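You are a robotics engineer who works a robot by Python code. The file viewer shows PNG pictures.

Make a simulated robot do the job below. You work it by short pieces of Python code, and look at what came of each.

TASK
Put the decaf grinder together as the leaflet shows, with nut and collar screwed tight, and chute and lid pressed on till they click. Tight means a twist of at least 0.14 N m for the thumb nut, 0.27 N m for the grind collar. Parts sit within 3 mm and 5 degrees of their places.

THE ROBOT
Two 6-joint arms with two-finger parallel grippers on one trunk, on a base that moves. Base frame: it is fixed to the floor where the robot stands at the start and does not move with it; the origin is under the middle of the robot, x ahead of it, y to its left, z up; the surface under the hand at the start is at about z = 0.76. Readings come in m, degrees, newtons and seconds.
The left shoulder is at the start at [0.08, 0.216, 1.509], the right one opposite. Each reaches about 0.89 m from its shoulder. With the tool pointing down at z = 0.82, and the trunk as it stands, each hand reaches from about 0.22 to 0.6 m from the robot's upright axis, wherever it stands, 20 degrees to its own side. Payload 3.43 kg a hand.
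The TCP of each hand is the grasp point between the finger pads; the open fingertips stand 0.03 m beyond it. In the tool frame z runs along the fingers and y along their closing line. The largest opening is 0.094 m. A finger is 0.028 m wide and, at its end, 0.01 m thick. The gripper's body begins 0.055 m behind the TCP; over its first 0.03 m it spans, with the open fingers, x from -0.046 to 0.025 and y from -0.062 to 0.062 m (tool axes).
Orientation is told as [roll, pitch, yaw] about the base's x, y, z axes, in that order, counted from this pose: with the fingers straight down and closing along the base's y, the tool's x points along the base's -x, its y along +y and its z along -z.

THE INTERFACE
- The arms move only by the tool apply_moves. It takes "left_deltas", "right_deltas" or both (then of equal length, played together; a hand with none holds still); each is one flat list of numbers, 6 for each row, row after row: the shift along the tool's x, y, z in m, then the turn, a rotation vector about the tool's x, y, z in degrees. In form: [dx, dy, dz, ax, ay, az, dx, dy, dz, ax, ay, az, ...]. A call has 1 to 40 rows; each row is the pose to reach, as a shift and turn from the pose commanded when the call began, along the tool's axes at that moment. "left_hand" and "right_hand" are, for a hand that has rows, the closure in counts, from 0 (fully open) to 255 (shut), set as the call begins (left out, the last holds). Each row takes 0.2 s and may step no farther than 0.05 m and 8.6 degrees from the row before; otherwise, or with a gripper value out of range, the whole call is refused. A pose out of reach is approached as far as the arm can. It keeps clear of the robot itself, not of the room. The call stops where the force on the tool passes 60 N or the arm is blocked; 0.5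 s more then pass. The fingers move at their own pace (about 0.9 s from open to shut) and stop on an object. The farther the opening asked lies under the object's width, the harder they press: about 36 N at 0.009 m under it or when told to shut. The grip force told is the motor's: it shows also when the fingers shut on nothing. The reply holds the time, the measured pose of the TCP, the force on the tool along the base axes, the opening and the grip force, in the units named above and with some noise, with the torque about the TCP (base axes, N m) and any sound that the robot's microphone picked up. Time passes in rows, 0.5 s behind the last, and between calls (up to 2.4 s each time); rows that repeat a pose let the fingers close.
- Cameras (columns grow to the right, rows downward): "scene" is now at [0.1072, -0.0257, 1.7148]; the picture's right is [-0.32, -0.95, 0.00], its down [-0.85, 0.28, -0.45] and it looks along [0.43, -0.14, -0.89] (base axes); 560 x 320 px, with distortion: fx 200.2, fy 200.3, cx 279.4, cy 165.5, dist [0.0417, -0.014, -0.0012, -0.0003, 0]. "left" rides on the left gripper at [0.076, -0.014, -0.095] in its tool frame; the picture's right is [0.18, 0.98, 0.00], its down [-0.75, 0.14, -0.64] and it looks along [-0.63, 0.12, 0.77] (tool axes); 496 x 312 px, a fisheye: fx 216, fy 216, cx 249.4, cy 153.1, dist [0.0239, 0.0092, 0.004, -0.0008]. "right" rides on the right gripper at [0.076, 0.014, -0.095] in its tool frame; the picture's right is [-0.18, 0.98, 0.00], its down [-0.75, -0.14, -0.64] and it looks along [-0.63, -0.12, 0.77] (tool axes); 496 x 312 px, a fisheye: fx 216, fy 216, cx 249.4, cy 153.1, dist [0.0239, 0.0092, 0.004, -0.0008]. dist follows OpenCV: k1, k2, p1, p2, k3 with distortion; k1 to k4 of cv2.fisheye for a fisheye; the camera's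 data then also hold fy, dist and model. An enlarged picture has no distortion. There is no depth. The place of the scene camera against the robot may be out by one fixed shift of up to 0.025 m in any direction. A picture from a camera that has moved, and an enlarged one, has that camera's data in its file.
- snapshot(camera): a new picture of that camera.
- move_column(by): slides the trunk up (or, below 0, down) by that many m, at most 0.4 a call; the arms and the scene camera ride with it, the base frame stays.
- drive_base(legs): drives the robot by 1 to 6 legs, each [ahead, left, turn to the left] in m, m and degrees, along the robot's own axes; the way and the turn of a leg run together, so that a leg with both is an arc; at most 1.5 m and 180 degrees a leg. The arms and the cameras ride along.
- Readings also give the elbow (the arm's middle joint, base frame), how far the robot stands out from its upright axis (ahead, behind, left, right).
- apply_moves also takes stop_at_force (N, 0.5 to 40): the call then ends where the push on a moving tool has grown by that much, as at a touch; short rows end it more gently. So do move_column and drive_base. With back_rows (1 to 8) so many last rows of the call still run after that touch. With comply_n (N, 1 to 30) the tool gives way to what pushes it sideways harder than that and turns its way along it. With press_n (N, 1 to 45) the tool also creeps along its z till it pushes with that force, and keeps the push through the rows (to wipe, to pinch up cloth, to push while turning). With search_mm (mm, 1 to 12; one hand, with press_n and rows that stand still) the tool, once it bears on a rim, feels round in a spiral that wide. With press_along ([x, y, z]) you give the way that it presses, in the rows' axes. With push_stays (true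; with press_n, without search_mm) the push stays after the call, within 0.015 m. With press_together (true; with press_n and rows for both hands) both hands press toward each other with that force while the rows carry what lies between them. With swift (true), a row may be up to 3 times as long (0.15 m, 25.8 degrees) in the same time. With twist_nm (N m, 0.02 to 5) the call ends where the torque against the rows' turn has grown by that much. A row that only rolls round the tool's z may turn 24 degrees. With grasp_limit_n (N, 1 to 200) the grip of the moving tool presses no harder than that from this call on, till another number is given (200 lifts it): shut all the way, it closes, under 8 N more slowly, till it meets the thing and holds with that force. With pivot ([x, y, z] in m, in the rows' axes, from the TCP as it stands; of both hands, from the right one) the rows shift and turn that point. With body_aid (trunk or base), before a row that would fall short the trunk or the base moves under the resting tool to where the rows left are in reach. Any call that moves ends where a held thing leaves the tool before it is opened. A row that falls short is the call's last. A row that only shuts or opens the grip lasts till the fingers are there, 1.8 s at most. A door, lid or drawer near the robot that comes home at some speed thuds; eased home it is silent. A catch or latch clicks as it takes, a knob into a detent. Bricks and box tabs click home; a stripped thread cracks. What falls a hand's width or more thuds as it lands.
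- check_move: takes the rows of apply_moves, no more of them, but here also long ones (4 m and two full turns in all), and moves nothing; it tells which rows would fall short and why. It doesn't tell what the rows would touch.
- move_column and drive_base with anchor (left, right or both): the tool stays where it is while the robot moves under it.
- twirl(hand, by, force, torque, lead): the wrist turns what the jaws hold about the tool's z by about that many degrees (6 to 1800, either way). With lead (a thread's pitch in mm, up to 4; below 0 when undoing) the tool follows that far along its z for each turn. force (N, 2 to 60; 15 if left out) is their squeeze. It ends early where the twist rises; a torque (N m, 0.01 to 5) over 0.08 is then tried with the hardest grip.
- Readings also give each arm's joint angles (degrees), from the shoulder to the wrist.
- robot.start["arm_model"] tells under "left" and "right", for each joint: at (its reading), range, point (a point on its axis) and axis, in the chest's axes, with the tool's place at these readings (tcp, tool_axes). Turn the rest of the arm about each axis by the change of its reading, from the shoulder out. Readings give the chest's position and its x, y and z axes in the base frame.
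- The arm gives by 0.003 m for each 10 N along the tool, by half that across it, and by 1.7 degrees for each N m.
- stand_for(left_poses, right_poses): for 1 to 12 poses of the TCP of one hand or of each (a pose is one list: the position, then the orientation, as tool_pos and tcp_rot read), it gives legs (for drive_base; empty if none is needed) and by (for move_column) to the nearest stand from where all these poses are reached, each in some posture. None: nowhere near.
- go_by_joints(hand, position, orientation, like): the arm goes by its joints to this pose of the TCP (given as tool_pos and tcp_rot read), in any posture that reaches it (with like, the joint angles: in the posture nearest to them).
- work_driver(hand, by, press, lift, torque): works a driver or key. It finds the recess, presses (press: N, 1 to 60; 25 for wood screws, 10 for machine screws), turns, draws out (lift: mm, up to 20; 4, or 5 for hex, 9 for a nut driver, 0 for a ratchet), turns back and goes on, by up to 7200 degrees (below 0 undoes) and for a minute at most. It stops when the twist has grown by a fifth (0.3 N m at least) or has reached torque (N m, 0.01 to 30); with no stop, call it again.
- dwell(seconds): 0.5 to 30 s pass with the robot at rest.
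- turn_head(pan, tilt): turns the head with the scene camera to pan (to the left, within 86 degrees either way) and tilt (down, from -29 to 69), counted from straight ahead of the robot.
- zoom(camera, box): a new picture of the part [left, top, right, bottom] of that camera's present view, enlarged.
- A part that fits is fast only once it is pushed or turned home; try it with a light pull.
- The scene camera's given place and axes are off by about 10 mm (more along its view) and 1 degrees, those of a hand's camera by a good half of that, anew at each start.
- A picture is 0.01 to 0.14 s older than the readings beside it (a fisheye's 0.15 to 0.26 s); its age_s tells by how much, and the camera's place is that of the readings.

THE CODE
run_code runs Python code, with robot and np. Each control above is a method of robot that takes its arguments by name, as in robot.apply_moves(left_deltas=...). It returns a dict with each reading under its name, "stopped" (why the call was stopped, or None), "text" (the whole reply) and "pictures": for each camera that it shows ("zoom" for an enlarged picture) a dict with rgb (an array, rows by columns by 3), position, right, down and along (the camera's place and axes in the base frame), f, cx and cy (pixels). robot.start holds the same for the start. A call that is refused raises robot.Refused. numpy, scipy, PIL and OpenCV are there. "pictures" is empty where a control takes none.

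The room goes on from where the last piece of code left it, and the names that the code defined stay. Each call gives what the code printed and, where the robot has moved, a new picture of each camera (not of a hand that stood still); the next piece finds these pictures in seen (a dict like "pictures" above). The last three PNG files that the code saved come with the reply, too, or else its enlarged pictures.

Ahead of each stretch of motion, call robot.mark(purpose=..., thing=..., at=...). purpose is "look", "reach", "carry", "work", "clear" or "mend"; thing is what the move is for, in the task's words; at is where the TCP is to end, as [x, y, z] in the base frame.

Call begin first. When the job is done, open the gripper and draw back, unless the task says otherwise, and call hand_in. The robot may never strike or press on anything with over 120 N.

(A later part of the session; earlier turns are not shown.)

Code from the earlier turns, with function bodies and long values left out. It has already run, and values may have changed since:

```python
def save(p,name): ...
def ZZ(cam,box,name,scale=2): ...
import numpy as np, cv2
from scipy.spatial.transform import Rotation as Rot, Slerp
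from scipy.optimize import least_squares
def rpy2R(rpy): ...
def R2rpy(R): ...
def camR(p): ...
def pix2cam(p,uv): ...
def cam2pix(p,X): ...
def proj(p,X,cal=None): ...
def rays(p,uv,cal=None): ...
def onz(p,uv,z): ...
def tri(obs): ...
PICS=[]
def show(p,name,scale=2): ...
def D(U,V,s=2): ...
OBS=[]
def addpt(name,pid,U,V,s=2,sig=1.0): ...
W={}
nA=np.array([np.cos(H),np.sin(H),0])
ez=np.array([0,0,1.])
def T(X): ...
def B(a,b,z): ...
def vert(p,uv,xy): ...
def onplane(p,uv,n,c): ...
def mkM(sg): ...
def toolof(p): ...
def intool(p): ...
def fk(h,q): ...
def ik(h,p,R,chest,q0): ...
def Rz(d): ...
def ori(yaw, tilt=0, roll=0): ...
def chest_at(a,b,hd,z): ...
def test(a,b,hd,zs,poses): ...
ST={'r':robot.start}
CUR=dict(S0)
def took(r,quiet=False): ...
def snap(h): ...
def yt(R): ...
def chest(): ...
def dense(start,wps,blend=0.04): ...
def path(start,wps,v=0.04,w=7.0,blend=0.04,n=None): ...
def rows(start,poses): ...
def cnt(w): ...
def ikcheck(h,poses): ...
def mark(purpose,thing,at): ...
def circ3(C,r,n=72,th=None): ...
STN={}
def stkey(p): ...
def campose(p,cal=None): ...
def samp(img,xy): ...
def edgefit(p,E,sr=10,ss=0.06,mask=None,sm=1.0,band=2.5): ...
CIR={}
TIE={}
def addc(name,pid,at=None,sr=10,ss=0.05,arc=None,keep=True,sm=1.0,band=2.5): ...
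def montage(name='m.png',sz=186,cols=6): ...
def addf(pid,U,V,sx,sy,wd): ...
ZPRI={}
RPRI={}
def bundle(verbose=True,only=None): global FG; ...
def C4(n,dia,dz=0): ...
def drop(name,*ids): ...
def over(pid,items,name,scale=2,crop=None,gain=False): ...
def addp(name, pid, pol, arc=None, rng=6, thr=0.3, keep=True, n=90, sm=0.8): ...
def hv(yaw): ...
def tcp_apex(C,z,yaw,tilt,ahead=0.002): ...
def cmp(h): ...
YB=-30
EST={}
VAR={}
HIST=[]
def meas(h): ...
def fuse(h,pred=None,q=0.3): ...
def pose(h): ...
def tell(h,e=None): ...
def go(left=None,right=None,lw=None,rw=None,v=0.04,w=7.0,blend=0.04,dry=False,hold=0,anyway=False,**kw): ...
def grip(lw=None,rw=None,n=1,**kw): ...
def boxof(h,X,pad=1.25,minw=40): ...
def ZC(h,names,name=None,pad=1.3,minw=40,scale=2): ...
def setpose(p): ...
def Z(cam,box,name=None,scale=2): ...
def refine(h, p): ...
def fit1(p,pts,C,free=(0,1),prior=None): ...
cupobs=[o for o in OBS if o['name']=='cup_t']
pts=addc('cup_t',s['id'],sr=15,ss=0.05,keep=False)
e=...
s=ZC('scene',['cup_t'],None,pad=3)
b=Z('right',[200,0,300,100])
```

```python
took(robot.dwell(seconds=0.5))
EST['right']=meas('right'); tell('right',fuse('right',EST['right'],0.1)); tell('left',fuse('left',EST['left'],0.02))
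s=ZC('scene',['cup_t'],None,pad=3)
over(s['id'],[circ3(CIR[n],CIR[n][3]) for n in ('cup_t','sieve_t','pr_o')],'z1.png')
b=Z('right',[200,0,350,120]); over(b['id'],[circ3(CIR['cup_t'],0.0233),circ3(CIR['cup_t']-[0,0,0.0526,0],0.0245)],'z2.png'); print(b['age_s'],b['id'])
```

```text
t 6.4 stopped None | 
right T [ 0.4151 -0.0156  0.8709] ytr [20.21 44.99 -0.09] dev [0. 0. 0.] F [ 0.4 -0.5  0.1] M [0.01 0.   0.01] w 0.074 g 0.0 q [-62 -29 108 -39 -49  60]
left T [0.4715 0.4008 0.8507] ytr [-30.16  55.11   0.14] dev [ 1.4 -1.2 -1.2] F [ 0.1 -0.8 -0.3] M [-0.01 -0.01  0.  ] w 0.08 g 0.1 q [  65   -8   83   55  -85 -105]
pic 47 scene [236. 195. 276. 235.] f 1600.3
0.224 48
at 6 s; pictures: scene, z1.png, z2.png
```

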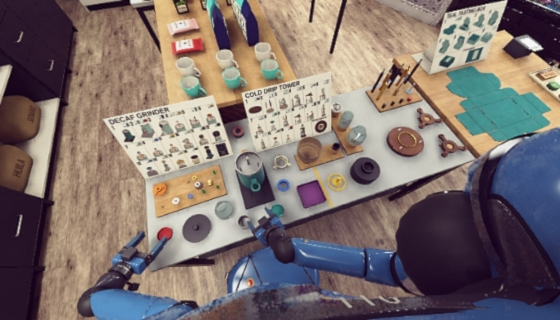

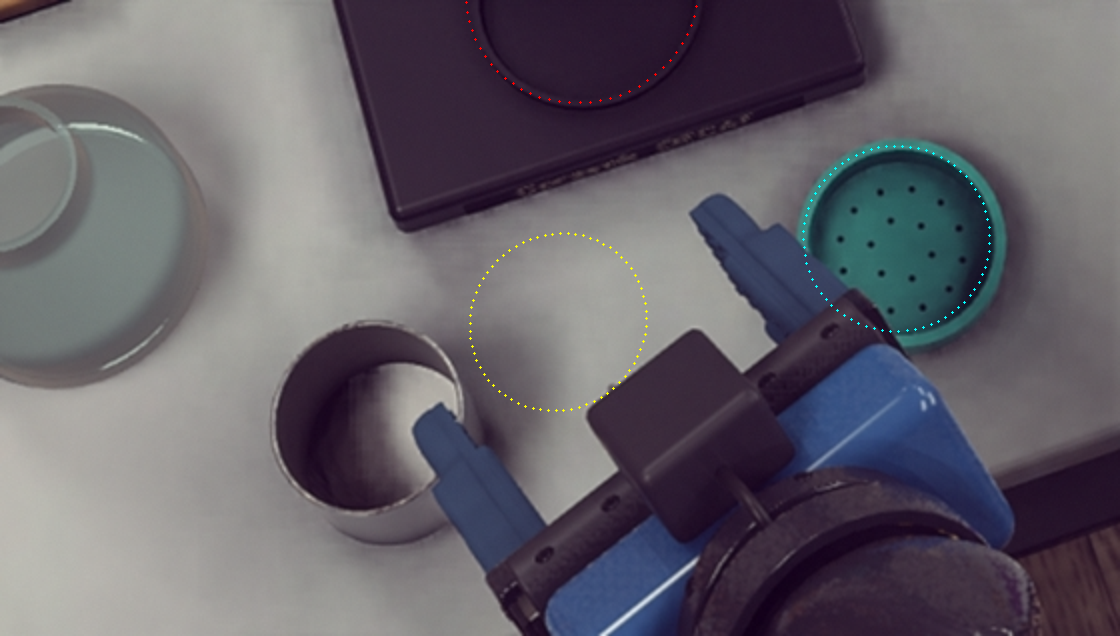

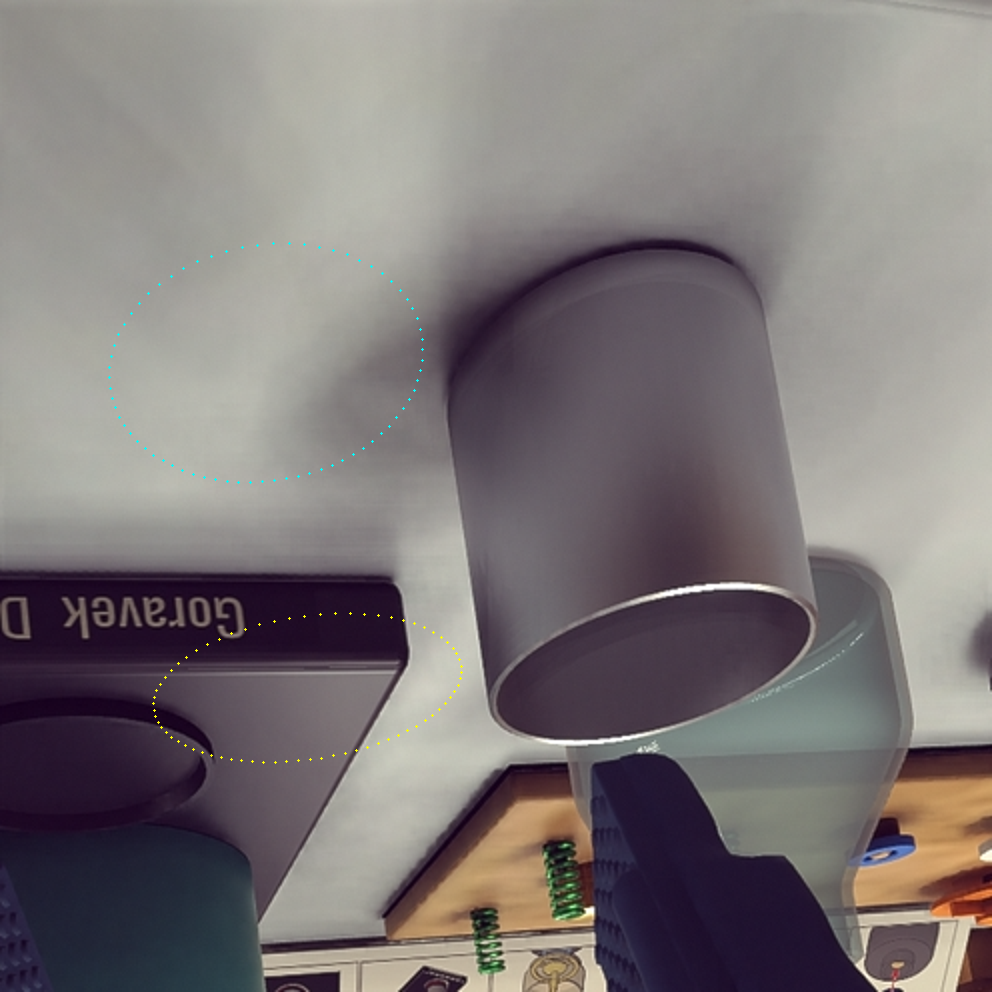

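```python
X=onz(PICS[47],D(368,415),0.8145); print(T(X))
CIR['cup_t']=np.r_[X,0.0234]
addc('cup_t',47,sr=4,ss=0.03); addc('cup_t',48,at=(654,663),sr=4,ss=0.04)
c=ZC('right',['gask_t','sieve_t','pr_o'],pad=1.15); addc('gask_t',c['id'],sr=3,ss=0.02); addc('sieve_t',c['id'],sr=3,ss=0.02,arc=(150,20)); addc('sieve_t',47,sr=8,ss=0.02)
l=ZC('left',['cup_t','hold_o'],'z1.png',pad=1.3); addc('cup_t',l['id'],sr=4,ss=0.03,keep=False)
a=ZC('left',['boot_t']); addp('boot_t',a['id'],0,rng=3)
montage()
bundle(only=['cup_t','boot_t','pr_i'])
refine('left',a); refine('right',PICS[48])
```

```text
[0.4407 0.0527 0.8145]
pic 49 right [ 80.   0. 243. 152.] f 422.6
pic 50 left [  9.  78.  86. 155.] f 491.7
pic 51 left [207.   0. 313.  95.] f 830.5
scene [  7.7 -17.9   0.5] [-0.52  0.41 -0.33] sd [2.5 2.2 1.9] [0.14 0.16 0.09]
left [ 1.3 -3.  14.3] [0.42 0.17 0.12] sd [0.3 0.3 0.7] [0.09 0.11 0.06]
right [ 1.4  6.4 -7.1] [ 0.49 -0.13 -0.46] sd [0.3 0.4 0.8] [0.12 0.1  0.08]
station rms 0.4 0.03
boot_t [0.5051 0.3827 0.7737] d 0.0582 sd [0.6 0.5 0.5] 21:0.1 39:0.2 51:0.3
pr_i [ 0.5447 -0.0313  0.7844] d 0.0619 sd [0.6 0.4 0.6] 24:0.2 30:0.2 31:0.1 8:0.1
cup_t [0.4426 0.0539 0.8123] d 0.0474 sd [0.7 0.5 0.7] 47:0.4 48:0.2
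left refined by [-0.49 -0.09  0.04]
right refined by [-0.38  0.62 -0.23]
at 6 s; pictures: z1.png, m.png
```

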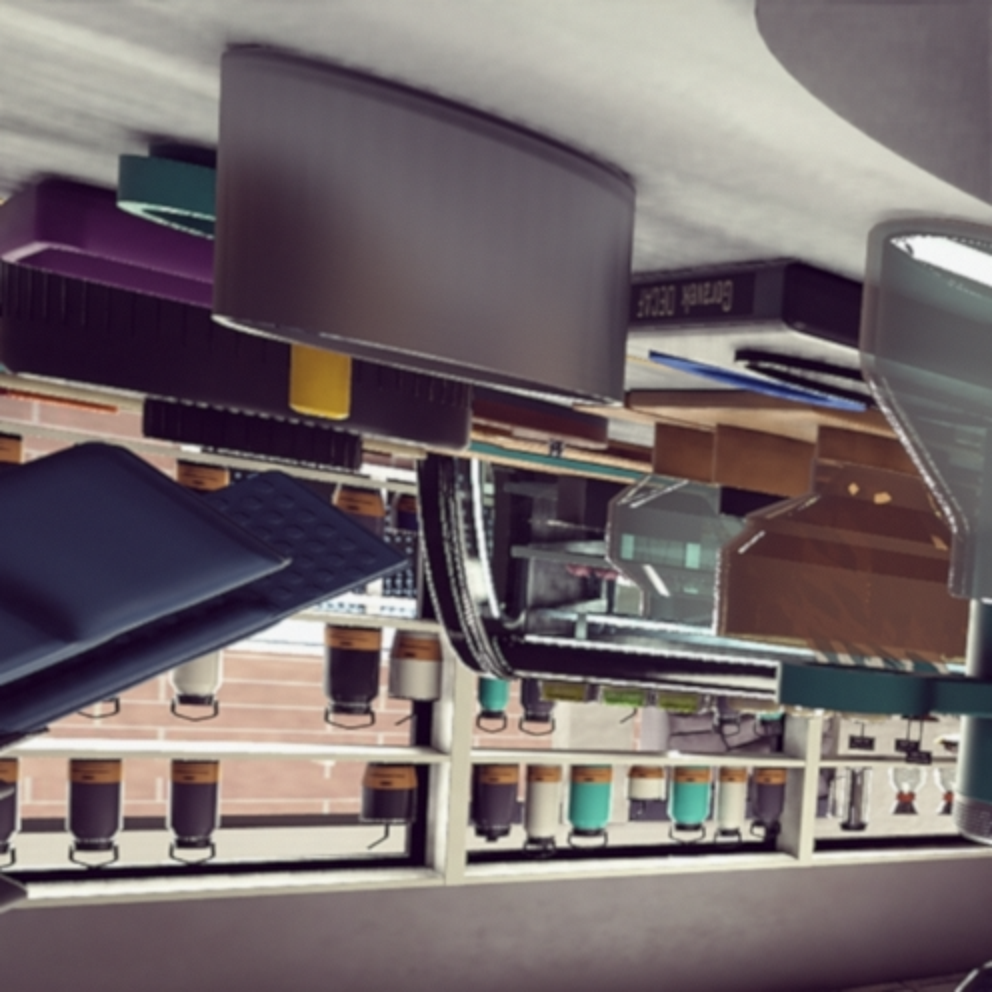

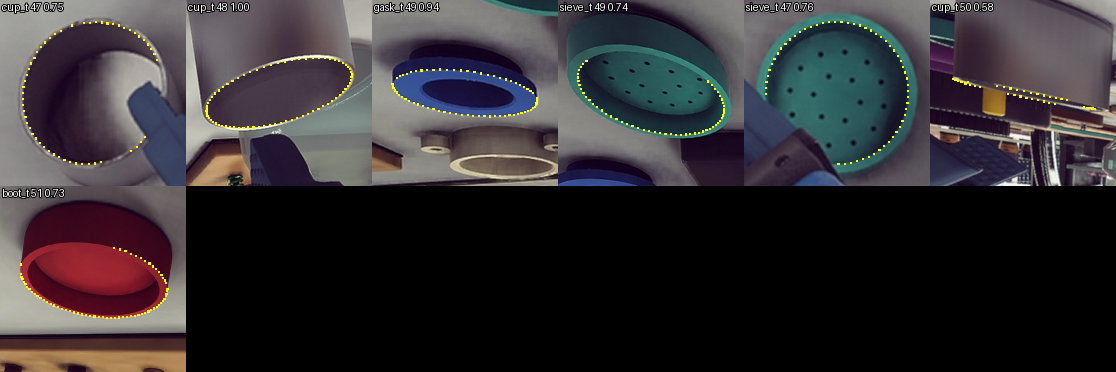

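```python
ZPRI['cup_t']=(0.8140,0.0005); RPRI['cup_t']=(0.02335,0.0001); bundle(verbose=False,only=['cup_t'])
pb,Rb=tcp_apex(CIR['boot_t'],0.7660,YB,55); pc,Rc=tcp_apex(CIR['cup_t'],0.790,24,45)
mark('reach','cup boot and cup',pc)
go(left=[(pb+0.02*ez-0.004*hv(YB),Rb),(pb,Rb)],right=[(pc+0.047*ez-0.012*hv(24),Rc,0.025),(pc,Rc)],v=0.025)
a=Z('left',[150,50,350,200]); b=Z('right',[150,40,350,220])
over(a['id'],[circ3(CIR['boot_t'],CIR['boot_t'][3]),circ3(CIR['boot_b'],CIR['boot_b'][3])],'z1.png'); over(b['id'],[circ3(CIR['cup_t'],0.0245),circ3(CIR['cup_t']-[0,0,0.054,0],0.0245)],'z2.png'); print(a['id'],b['id'])
```

```text
cup_t [0.4421 0.0535 0.8135] d 0.0470 sd [0.6 0.5 0.4] 47:0.5 48:0.2
right hand would fall short: row 2, 3, 4, 5, 6 (row 2: the arm would meet the robot's body; short by 0.024 m and 1.0 degrees; no clear posture reaches the last pose from here; it does with the base 0.0 m ahead and 0.1 to the left; it does with the tool turned by [-3.0, 15.0, 0.0] degrees about the base axes; with body_aid the robot looks for a place from which the rows are in reach)
Traceback (most recent call last):
  File "code38", line 5, in <module>
    go(left=[(pb+0.02*ez-0.004*hv(YB),Rb),(pb,Rb)],right=[(pc+0.047*ez-0.012*hv(24),Rc,0.025),(pc,Rc)],v=0.025)
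    ~~^^^^^^^^^^^^^^^^^^^^^^^^^^^^^^^^^^^^^^^^^^^^^^^^^^^^^^^^^^^^^^^^^^^^^^^^^^^^^^^^^^^^^^^^^^^^^^^^^^^^^^^^^
RuntimeError: not moved
at 6 s; pictures: scene
```

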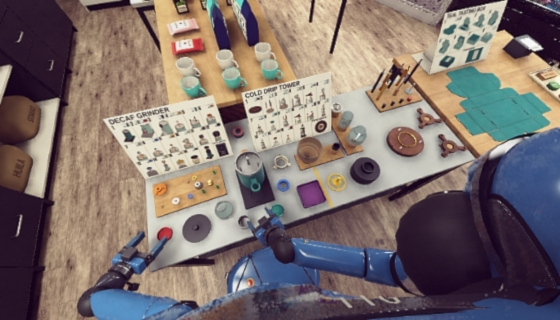

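```python
for yw,tl in ((45,45),(55,45),(35,40),(45,40)):
    pc,Rc=tcp_apex(CIR['cup_t'],0.795,yw,tl); pk,Rk=tcp_apex(CIR['pr_i'],0.795+0.025,25,tl)
    print(yw,tl); go(right=[(pc+0.042*ez-0.012*hv(yw),Rc,0.025),(pc,Rc,0.001),(pc+0.05*ez,Rc),(B(0.52,-0.18,0.89),Rk),(pk-0.06*hv(25)+0.02*ez,Rk),(pk,Rk)],dry=True)
```

```text
45 45
right rows 17 ik worst 0.0 qmin [-61. -29.   0.  97. -36. -47. -43.] qmax [  5. -18.   0. 110.  29. -31.  56.]
every row is in reach
55 45
right rows 19 ik worst 0.0 qmin [-60. -29.   0.  95. -36. -47. -46.] qmax [  4. -18.   0. 110.  31. -32.  55.]
every row is in reach
35 40
right rows 16 ik worst 0.0 qmin [-61. -28.   0.  96. -35. -51. -35.] qmax [  2. -16.   0. 112.  22. -41.  55.]
every row is in reach
45 40
right rows 17 ik worst 0.0 qmin [-60. -29.   0.  98. -36. -51. -37.] qmax [  3. -16.   0. 112.  23. -39.  55.]
every row is in reach
at 6 s; pictures: scene
```

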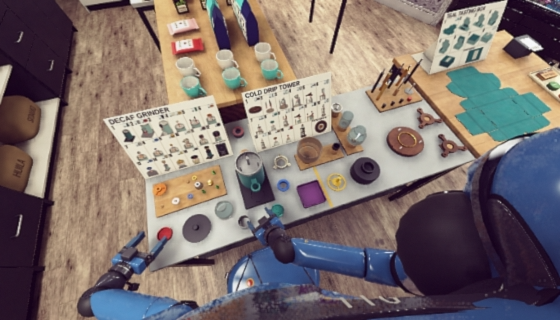

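```python
TC=43; pc,Rc=tcp_apex(CIR['cup_t'],0.794,40,TC)
mark('reach','cup boot and cup',pc)
go(left=[(pb+0.02*ez-0.004*hv(YB),Rb),(pb,Rb)],right=[(pc+0.044*ez-0.012*hv(40),Rc,0.022),(pc,Rc)],v=0.025)
a=Z('left',[150,50,350,200]); b=Z('right',[150,40,350,220])
over(a['id'],[circ3(CIR['boot_t'],CIR['boot_t'][3]),circ3(CIR['boot_b'],CIR['boot_b'][3])],'z1.png'); over(b['id'],[circ3(CIR['cup_t'],0.0245),circ3(CIR['cup_t']-[0,0,0.054,0],0.0245)],'z2.png'); print(a['id'],b['id'])
```

```text
t 8.2 stopped None | left joints allow a turn about the tool's z of: [60.0, -280.0] ; right joints allow a turn about the tool's z of: [150.0, -190.0]
left T [0.4915 0.3897 0.7939] ytr [-30.1   55.04   0.04] dev [-2.2 -0.2 -1.8] F [-0.6  0.2  0.1] M [ 0.01  0.   -0.03] w 0.08 g 0.1 q [  60   -3   67   58  -76 -112]
right T [0.4356 0.0475 0.8262] ytr [39.79 42.93  0.04] dev [-0.5 -1.5  1.5] F [-0.9 -0.7  0.8] M [-0.04 -0.05 -0.02] w 0.074 g 0.0 q [-53 -20  95 -16 -34  23]
52 53
at 8 s; pictures: scene, right, left, z1.png, z2.png
```

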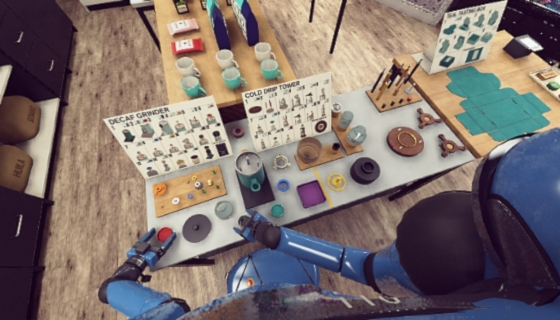

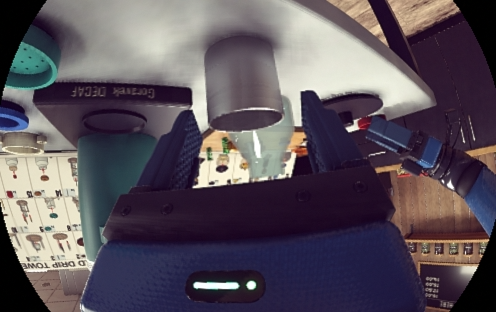

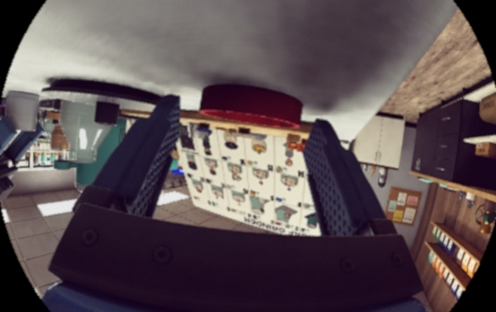

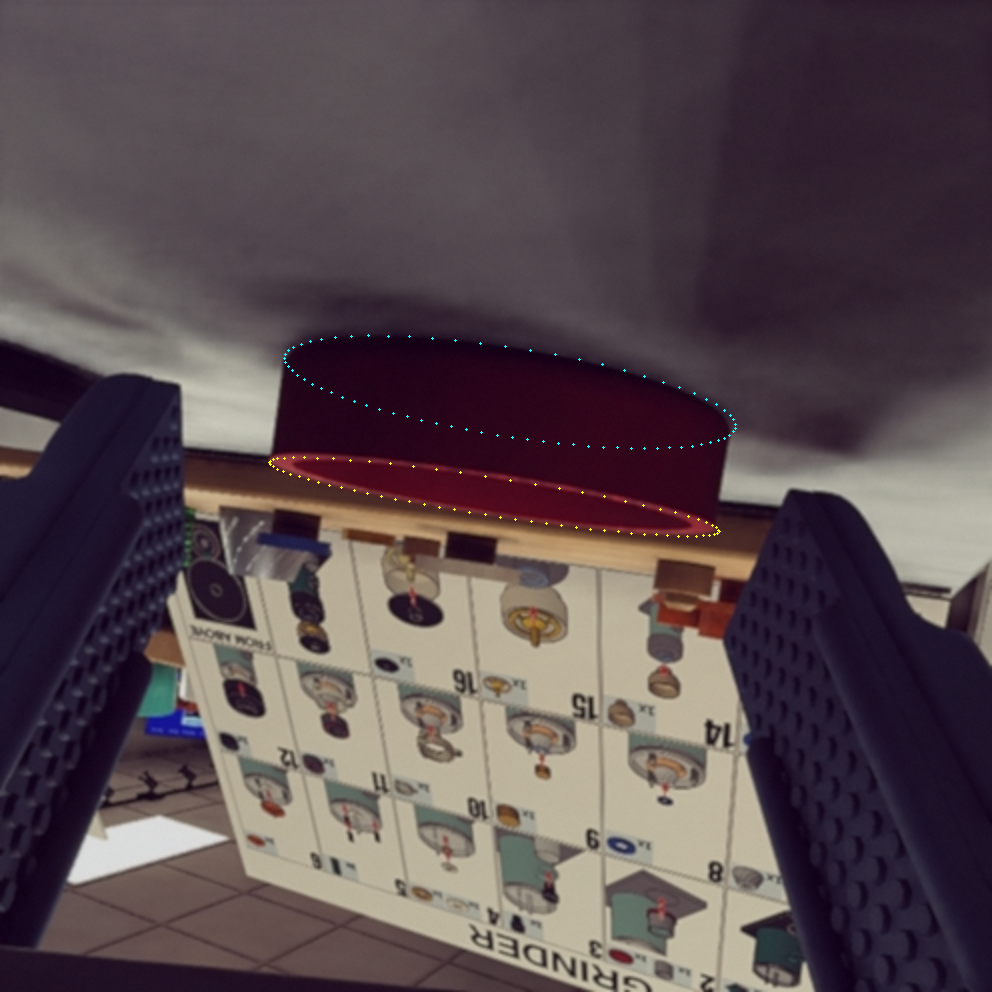

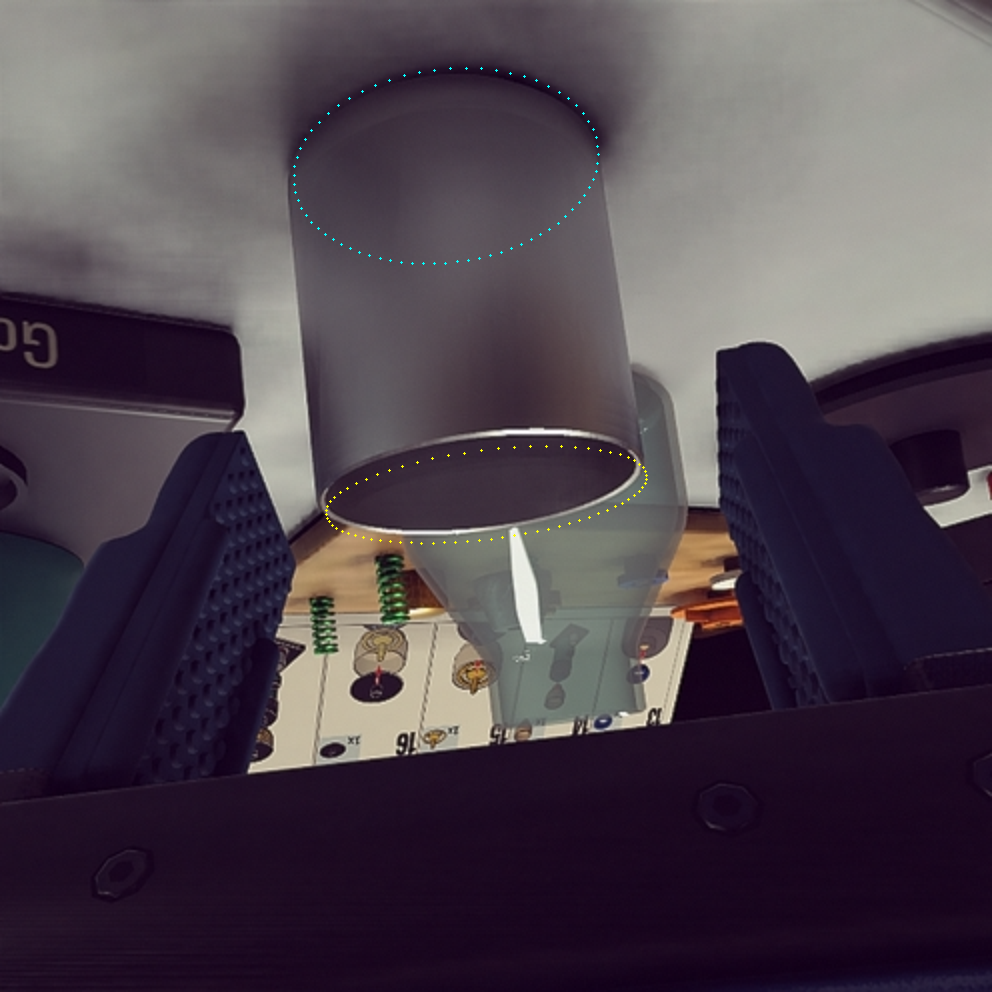

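```python
mark('reach','cup boot and cup',pc)
grip(lw=0,rw=0,grasp_limit_n=15)
a=Z('left',[185,70,325,150],'z1.png'); b=Z('right',[190,25,310,145],'z2.png'); print(a['id'],b['id'])
for hh in HIST:
    h,t,pred,(cp,cR),rd,q,ch=hh; f,_,_=fk(h,q)
    print(h[0],t,'cam-read',(T(cp-rd)*1000).round(1),'cam-pred',None if pred is None else (T(cp-pred[0])*1000).round(1),'cam-fk',(T(cp-(np.array([0.1212,-0.0195,1.449])+Rz(-13.14)@f))*1000).round(1),ch)
```

```text
t 10.1 stopped None | left joints allow a turn about the tool's z of: [60.0, -280.0] ; right joints allow a turn about the tool's z of: [150.0, -190.0]
left T [0.4911 0.3895 0.7933] ytr [-30.16  55.06   0.09] dev [-1.  -0.5 -1.5] F [0.5 0.4 0.2] M [ 0.02 -0.06 -0.02] w 0.0572 g 12.9 q [  60   -3   67   58  -75 -112]
right T [0.4356 0.0472 0.8264] ytr [39.71 42.9   0.06] dev [ 0.  -0.7  0.5] F [ 0.4 -0.8  1.5] M [0.01 0.   0.01] w 0.0495 g 12.5 q [-52 -20  95 -16 -34  23]
54 55
l 3.3 cam-read [-1.8  0.8  0.1] cam-pred None cam-fk [ 0.5  2.  -0.1] [0.1211, -0.02, 1.449]
r 3.3 cam-read [-1.4 -0.3  1. ] cam-pred None cam-fk [0.7 0.6 0.1] [0.1211, -0.02, 1.449]
l 5.9 cam-read [-0.6  0.3  0.5] cam-pred [ 1.8 -1.1  0.5] cam-fk [ 2.   1.1 -0.6] [0.1212, -0.0203, 1.449]
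r 5.9 cam-read [-0.5 -0.8  0.5] cam-pred [1.5 0.6 0. ] cam-fk [1.3 1.4 0.6] [0.1212, -0.0203, 1.449]
r 6.4 cam-read [-0.4 -0.7  0.4] cam-pred [-0.2 -0.4  0.2] cam-fk [ 1.2  1.2 -0. ] [0.1214, -0.0201, 1.4489]
l 6.4 cam-read [-0.8  0.2  0.1] cam-pred [ 1.  -1.  -1.2] cam-fk [ 2.2  1.4 -0.8] [0.1214, -0.0201, 1.4489]
l 8.2 cam-read [ 0.3 -0.3  3. ] cam-pred [-2.1 -0.4 -0.3] cam-fk [1.1 0.8 0.3] [0.1212, -0.0202, 1.4489]
r 8.2 cam-read [-0.1  0.7  1.6] cam-pred [-0.6 -1.2  2.3] cam-fk [1.  1.6 1.2] [0.1212, -0.0202, 1.4489]
l 10.1 cam-read [ 0.3 -0.3  3. ] cam-pred [-0.9 -0.6  0. ] cam-fk [0.8 0.8 0.2] [0.1212, -0.0202, 1.449]
r 10.1 cam-read [-0.2  0.8  1.5] cam-pred [-0.1 -0.3  1.2] cam-fk [0.4 1.4 0.8] [0.1212, -0.0202, 1.449]
at 10 s; pictures: scene, right, left, z1.png, z2.png
```

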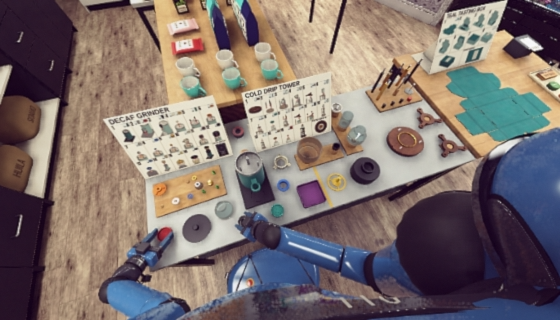

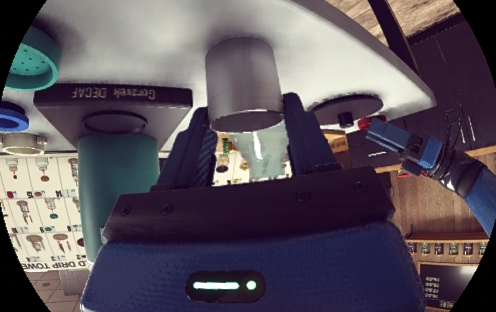

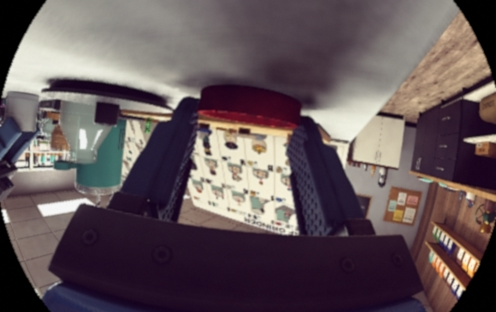

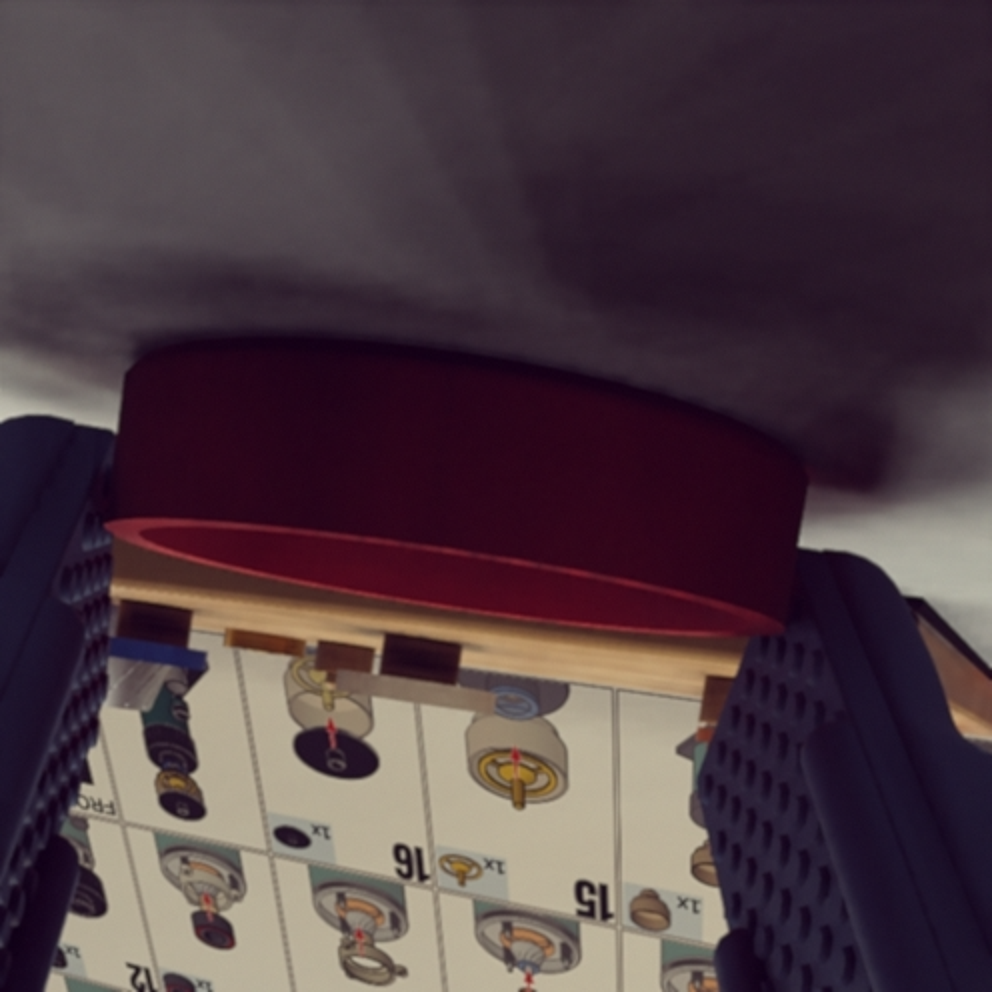

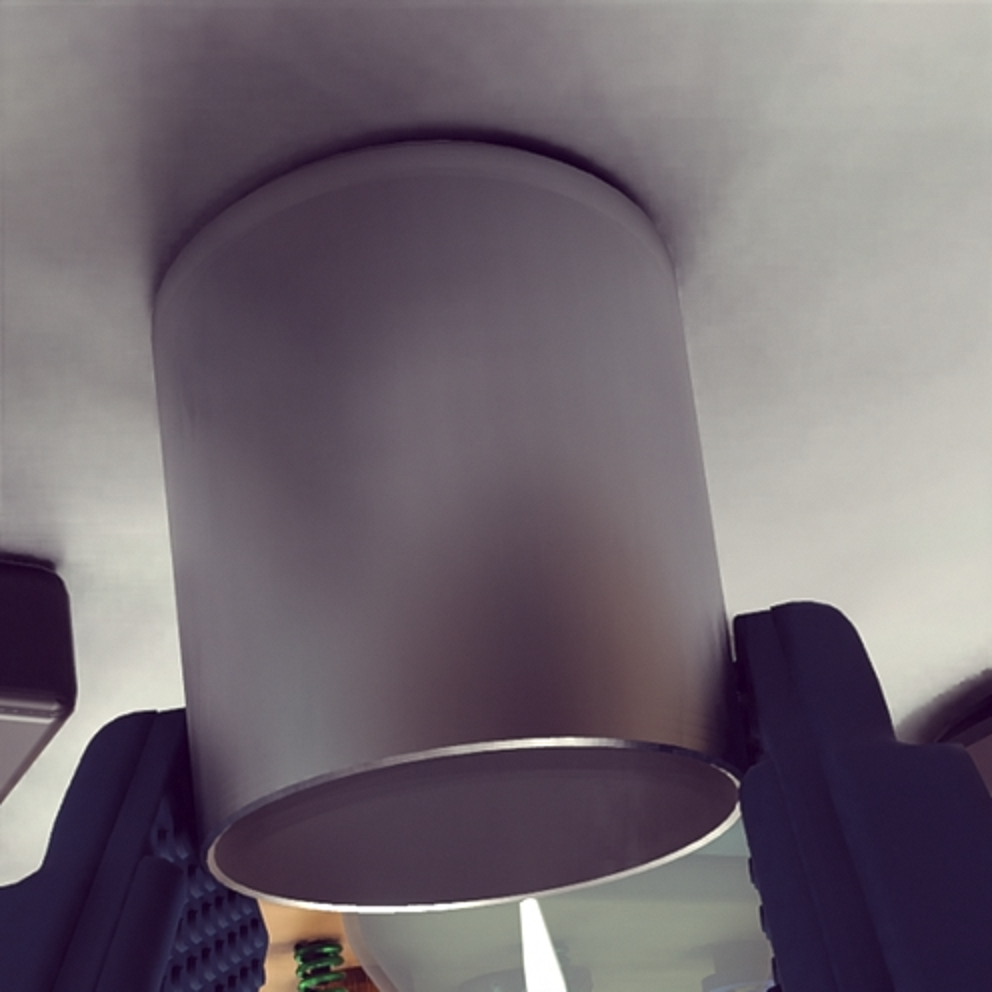

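```python
def meas(h): return toolof(snap(h))
def fuse(h,pred=None,q=0.3):
    p,R=meas(h); HIST.append((h,ST['r']['t'],pred,(p,R),np.array(ST['r'][h+'_tool_pos']),ST['r'][h+'_joint angles'],ST['r']['chest position']))
    EST[h]=(p,R); VAR[h]=0.2
    return None if pred is None else (T(p-pred[0])*1000).round(1)
for pid,hi in ((52,6),(53,7),(54,8),(55,9),(48,4),(49,4),(51,5),(39,2),(42,2),(40,3),(41,3)):
    h=PICS[pid]['cam']; assert HIST[hi][0]==h; sv=EST[h]; EST[h]=HIST[hi][3]; setpose(PICS[pid]); EST[h]=sv
fuse('left');fuse('right')
del ZPRI['cup_t']
addp('boot_t',52,0,rng=3); addp('cup_t',53,1,rng=9); addp('boot_b',52,1,(15,165),rng=4)
bundle(only=['cup_t','boot_t','boot_b','pr_i'])
for k in dict.fromkeys(stkey(o['pic']) for o in OBS): v=STN[k]; print(k[0],(v[:3]*1000).round(1),np.degrees(v[3:]).round(2))
pb_=addp('boot_t',54,0,rng=6,keep=False); pc_=addp('cup_t',55,1,rng=12,keep=False); montage(sz=240)
INH={}
for h,n,pid,pts in (('left','boot_t',54,pb_),('right','cup_t',55,pc_)):
    c,e=fit1(PICS[pid],pts,CIR[n],(0,1,2)); p,R=EST[h]; INH[h]=R.T@(c[:3]-p); print(n,T(c[:3]),e,'in tool',INH[h])
```

```text
scene [  8.8 -17.2   2.5] [-0.48  0.35 -0.33] sd [2.5 2.1 1.7] [0.13 0.15 0.09]
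left [ 1.5 -3.2 14.6] [0.37 0.09 0.08] sd [0.3 0.3 0.7] [0.08 0.11 0.06]
right [ 1.4  6.3 -6.6] [ 0.5  -0.15 -0.44] sd [0.3 0.4 0.7] [0.11 0.09 0.07]
station rms 0.44 0.031
boot_t [0.5056 0.382  0.7736] d 0.0581 sd [0.6 0.4 0.4] 21:0.2 39:0.3 51:0.3 52:0.4
pr_i [ 0.5448 -0.0316  0.7847] d 0.0618 sd [0.6 0.4 0.6] 24:0.2 30:0.2 31:0.1 8:0.1
boot_b [0.5056 0.3821 0.7608] d 0.0580 sd [0.6 0.4 0.5] 39:0.4 52:0.2
cup_t [0.4427 0.0532 0.8128] d 0.0471 sd [0.6 0.4 0.6] 47:0.5 48:0.2 53:0.3
scene [ 0.3  0.1 -0.1] [-0.03  0.05  0.  ]
left [-0.3 -0.9  0.2] [ 0.07 -0.05  0.04]
right [ 0.5  0.4 -0.3] [ 0.01  0.01 -0.06]
left [-0.7  0.3  0.4] [-0.02 -0.04 -0.01]
right [-1.  -0.5  1.1] [-0.02 -0.05  0.09]
scene [-0.1 -0.1 -0.2] [ 0.   -0.01 -0.  ]
left [-0.3 -0.2  0.2] [ 0.    0.08 -0.03]
right [-0.1  0.  -0.2] [ 0.01  0.01 -0.01]
left [-0.5  0.1 -0.1] [-0.   -0.03 -0.01]
right [ 0.6  0.6 -0.4] [-0.01  0.03  0.02]
scene [-0.2 -0.1  0.3] [ 0.03 -0.03 -0.  ]
right [ 0.5 -0.2  0.1] [0.01 0.02 0.01]
left [-0.2  0.5 -0.3] [-0. -0. -0.]
left [ 0.7  0.3 -0.9] [-0.04  0.01  0.01]
right [0.3 0.2 0.5] [-0.    0.01  0.  ]
boot_t [0.5065 0.3798 0.7733] 0.41969060504207556 in tool [ 0.0064 -0.      0.0269]
cup_t [0.4423 0.0532 0.8133] 0.17994641045845083 in tool [0.0029 0.0003 0.0165]
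at 10 s; pictures: m.png
```

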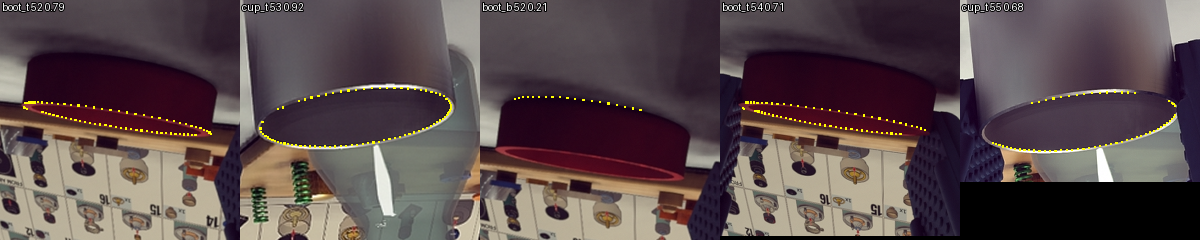

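```python
def tcp_for(h,X,R): return np.array(X[:3])-R@INH[h]
Rq=ori(-22,55); tgt=np.r_[CIR['pr_i'][:2],CIR['pr_f'][2]+0.0128]; pq=tcp_for('left',tgt,Rq); print(T(pq))
p0,Rb=EST['left']; p1,_=EST['right']; Rk=ori(25,TC)
L=[(p0+0.09*ez+0.03*nA,Rb),(B(0.59,0.23,0.92),Rb),(B(0.495,0.045,0.91),Rq),(pq-0.06*hv(-22)+0.018*ez,Rq,0.03),(pq+0.011*ez,Rq)]
Rr=[(p1+0.055*ez,EST['right'][1]),(B(0.49,-0.19,0.885),Rk)]
mark('carry','cup boot',pq+0.011*ez)
go(left=L,right=Rr)
a=Z('left',[170,40,340,150],'z1.png'); s=ZC('scene',['pr_o'],'z2.png',pad=2.5); b=ZC('right',['pr_o'],'z3.png',pad=1.8); print(a['id'])
```

```text
[ 0.5278 -0.0247  0.8142]
t 14.1 stopped None | left joints allow a turn about the tool's z of: [230.0, -110.0] ; right joints allow a turn about the tool's z of: [220.0, -110.0]
left T [ 0.5292 -0.0228  0.8252] ytr [-21.53  54.64  -0.25] dev [ 1.5  1.9 -0. ] F [ 0.1 -0.6 -0.3] M [0.   0.   0.02] w 0.0572 g 13.3 q [-48 -11  81 -50 -27  62]
right T [ 0.4907 -0.1909  0.8832] ytr [25.16 42.95  0.16] dev [ 0.7 -0.9 -1.8] F [-0.2 -0.7 -0.4] M [ 0.03 -0.01 -0.04] w 0.0495 g 12.6 q [ 16 -29 111  34 -52 -55]
pic 57 scene [238. 175. 278. 215.] f 1597.0
pic 58 right [302.  24. 390. 113.] f 813.2
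56
at 14 s; pictures: scene, right, left, z1.png, z2.png, z3.png
```

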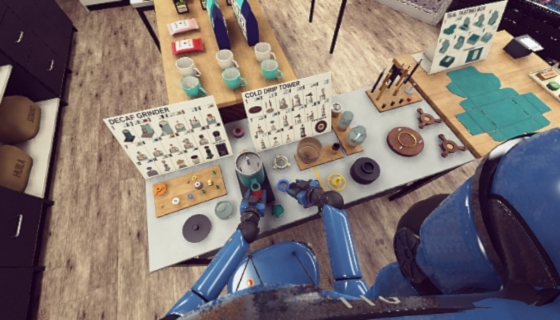

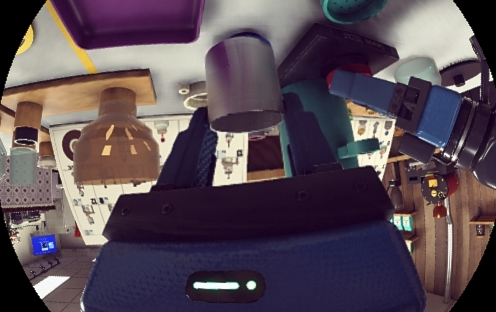

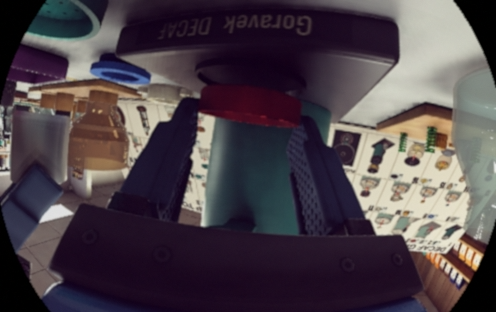

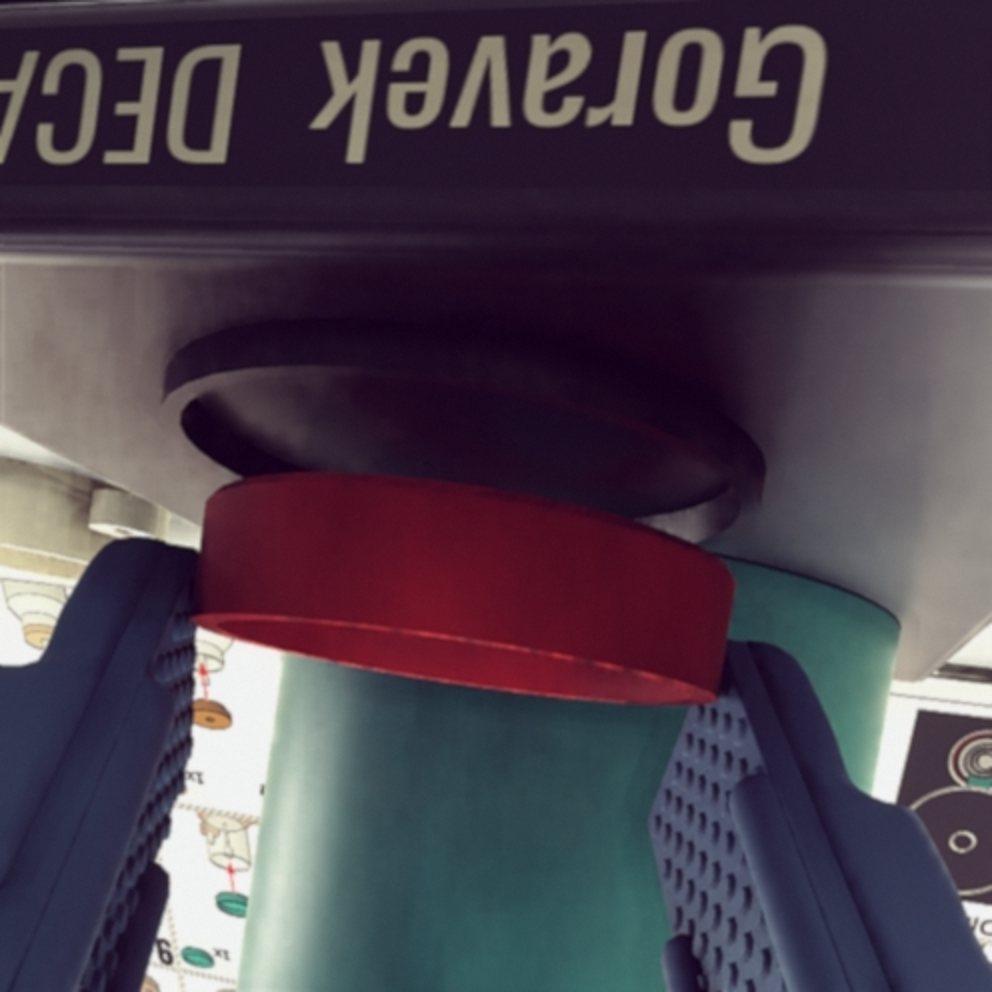

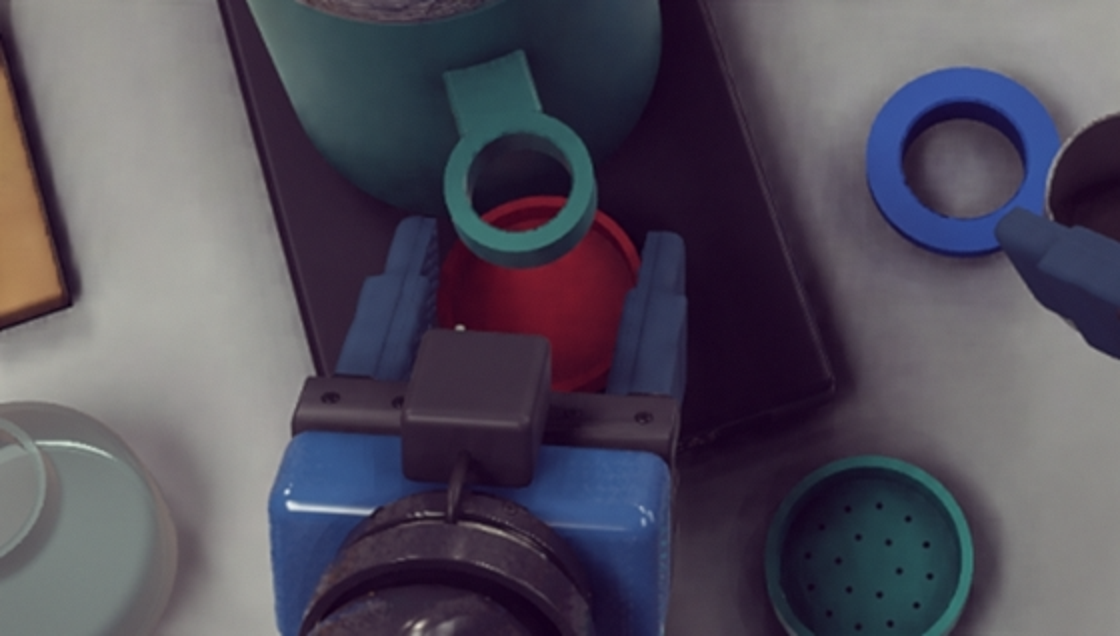

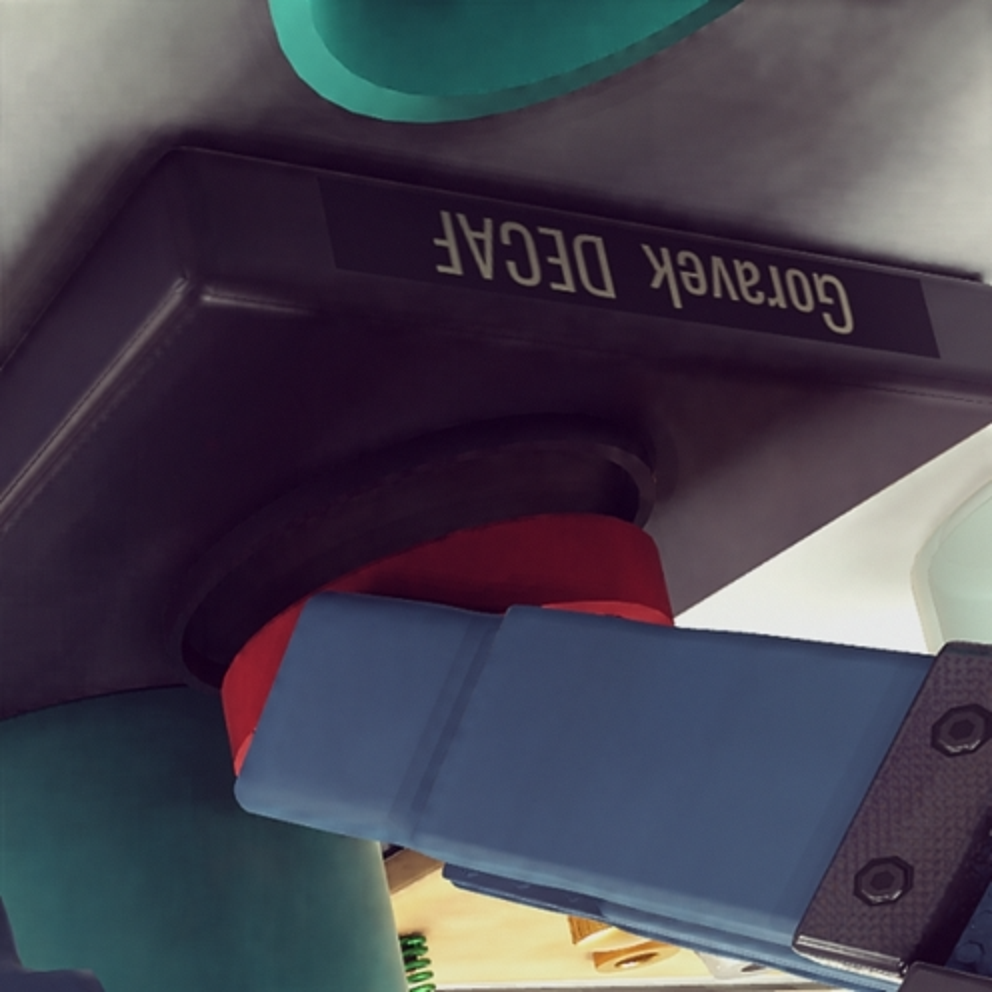

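```python
p,R=EST['left']; cb=np.r_[p+R@INH['left'],0.029]; CIR['tmp']=cb
over(56,[circ3(cb,0.029),circ3(cb-[0,0,0.0128,0],0.029),circ3(CIR['pr_i'],CIR['pr_i'][3]),circ3(CIR['pr_o'],CIR['pr_o'][3])],'z1.png',gain=True,crop=(100,250,850,750))
over(58,[circ3(cb,0.029),circ3(cb-[0,0,0.0128,0],0.029),circ3(CIR['pr_i'],CIR['pr_i'][3]),circ3(CIR['pr_o'],CIR['pr_o'][3])],'z2.png',gain=True,crop=(100,350,850,850));
```

```text
at 14 s; pictures: z1.png, z2.png
```

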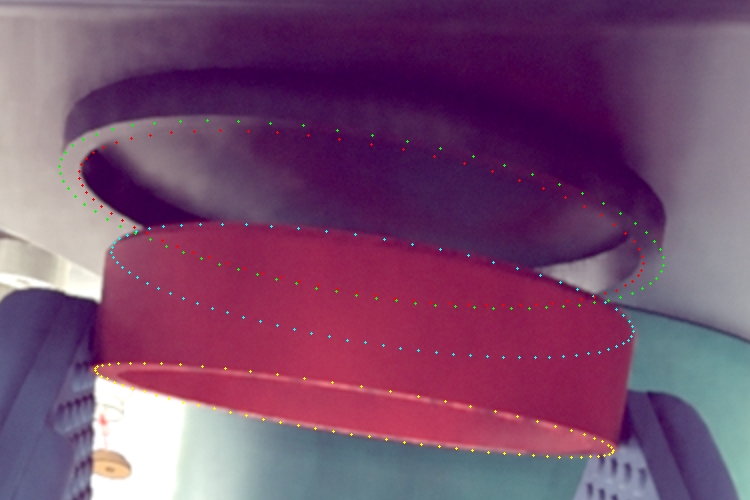

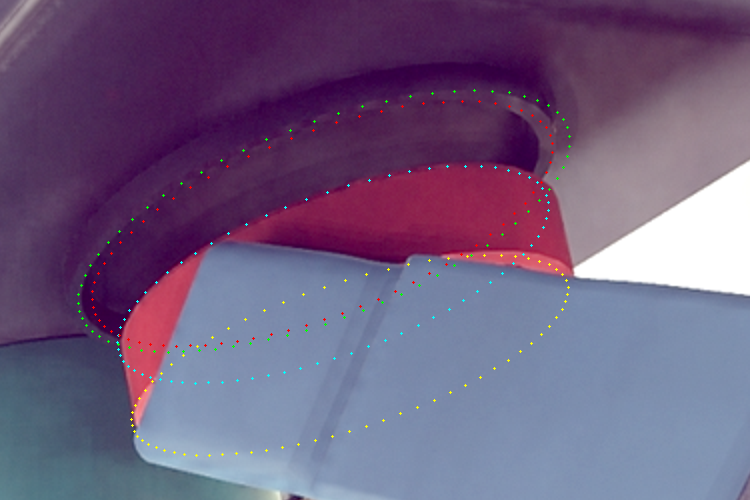

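```python
CIR['boot2']=cb.copy(); RPRI['boot2']=(0.02905,0.00005); CIR['boot2b']=cb-[0,0,0.0128,0]; TIE['boot2b']='boot2'; RPRI['boot2b']=(0.029,0.00005)
addp('boot2',56,0,rng=2.5); addp('boot2b',56,-1,(20,160),rng=3); addp('boot2b',58,-1,(10,170),rng=4)
CIR['pr_i'][:3]+=0.0012*nA; CIR['pr_o'][:3]+=0.0012*nA
addp('pr_o',56,-1,(100,175),rng=5); addp('pr_i',56,1,[(150,215),(320,0)],rng=5); addp('pr_i',58,1,[(350,50),(180,235)],rng=7); addp('pr_o',58,-1,(30,130),rng=6)
addc('gask_t',57,sr=10,ss=0.02); addc('hold_o',57,sr=8,ss=0.02,keep=False);addc('hold_i',57,sr=8,ss=0.02)
montage(sz=240,cols=5)
bundle(only=['boot2','boot2b','pr_i','pr_o','pr_f','hold_o'])
```

```text
scene [  8.8 -17.6   1.3] [-0.48  0.36 -0.35] sd [2.2 1.8 1.5] [0.11 0.14 0.08]
left [ 1.4 -3.2 14.2] [0.31 0.13 0.06] sd [0.3 0.3 0.6] [0.07 0.11 0.05]
right [ 1.4  6.5 -6.8] [ 0.51 -0.16 -0.44] sd [0.3 0.4 0.7] [0.1  0.09 0.07]
station rms 0.45 0.032
hold_o [ 0.544  -0.0321  0.8934] d 0.0378 sd [0.5 0.3 0.6] 7:0.1 19:0.2 30:0.2 38:0.2
pr_i [ 0.5452 -0.0318  0.7842] d 0.0619 sd [0.5 0.3 0.4] 24:0.2 30:0.2 31:0.1 8:0.1 56:0.2 58:0.2
pr_o [ 0.5451 -0.0318  0.7849] d 0.0665 sd [0.5 0.3 0.4] 24:0.2 30:0.3 41:0.3 56:2.9 58:0.8
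pr_f [ 0.5452 -0.0318  0.7803] d 0.0601 sd [0.5 0.3 0.6] 24:0.2 30:0.2
boot2 [ 0.5451 -0.0275  0.8047] d 0.0581 sd [0.6 0.4 0.4] 56:0.5
boot2b [ 0.5451 -0.0275  0.7917] d 0.0580 sd [0.6 0.4 0.5] 56:0.7 58:0.5
at 14 s; pictures: m.png
```

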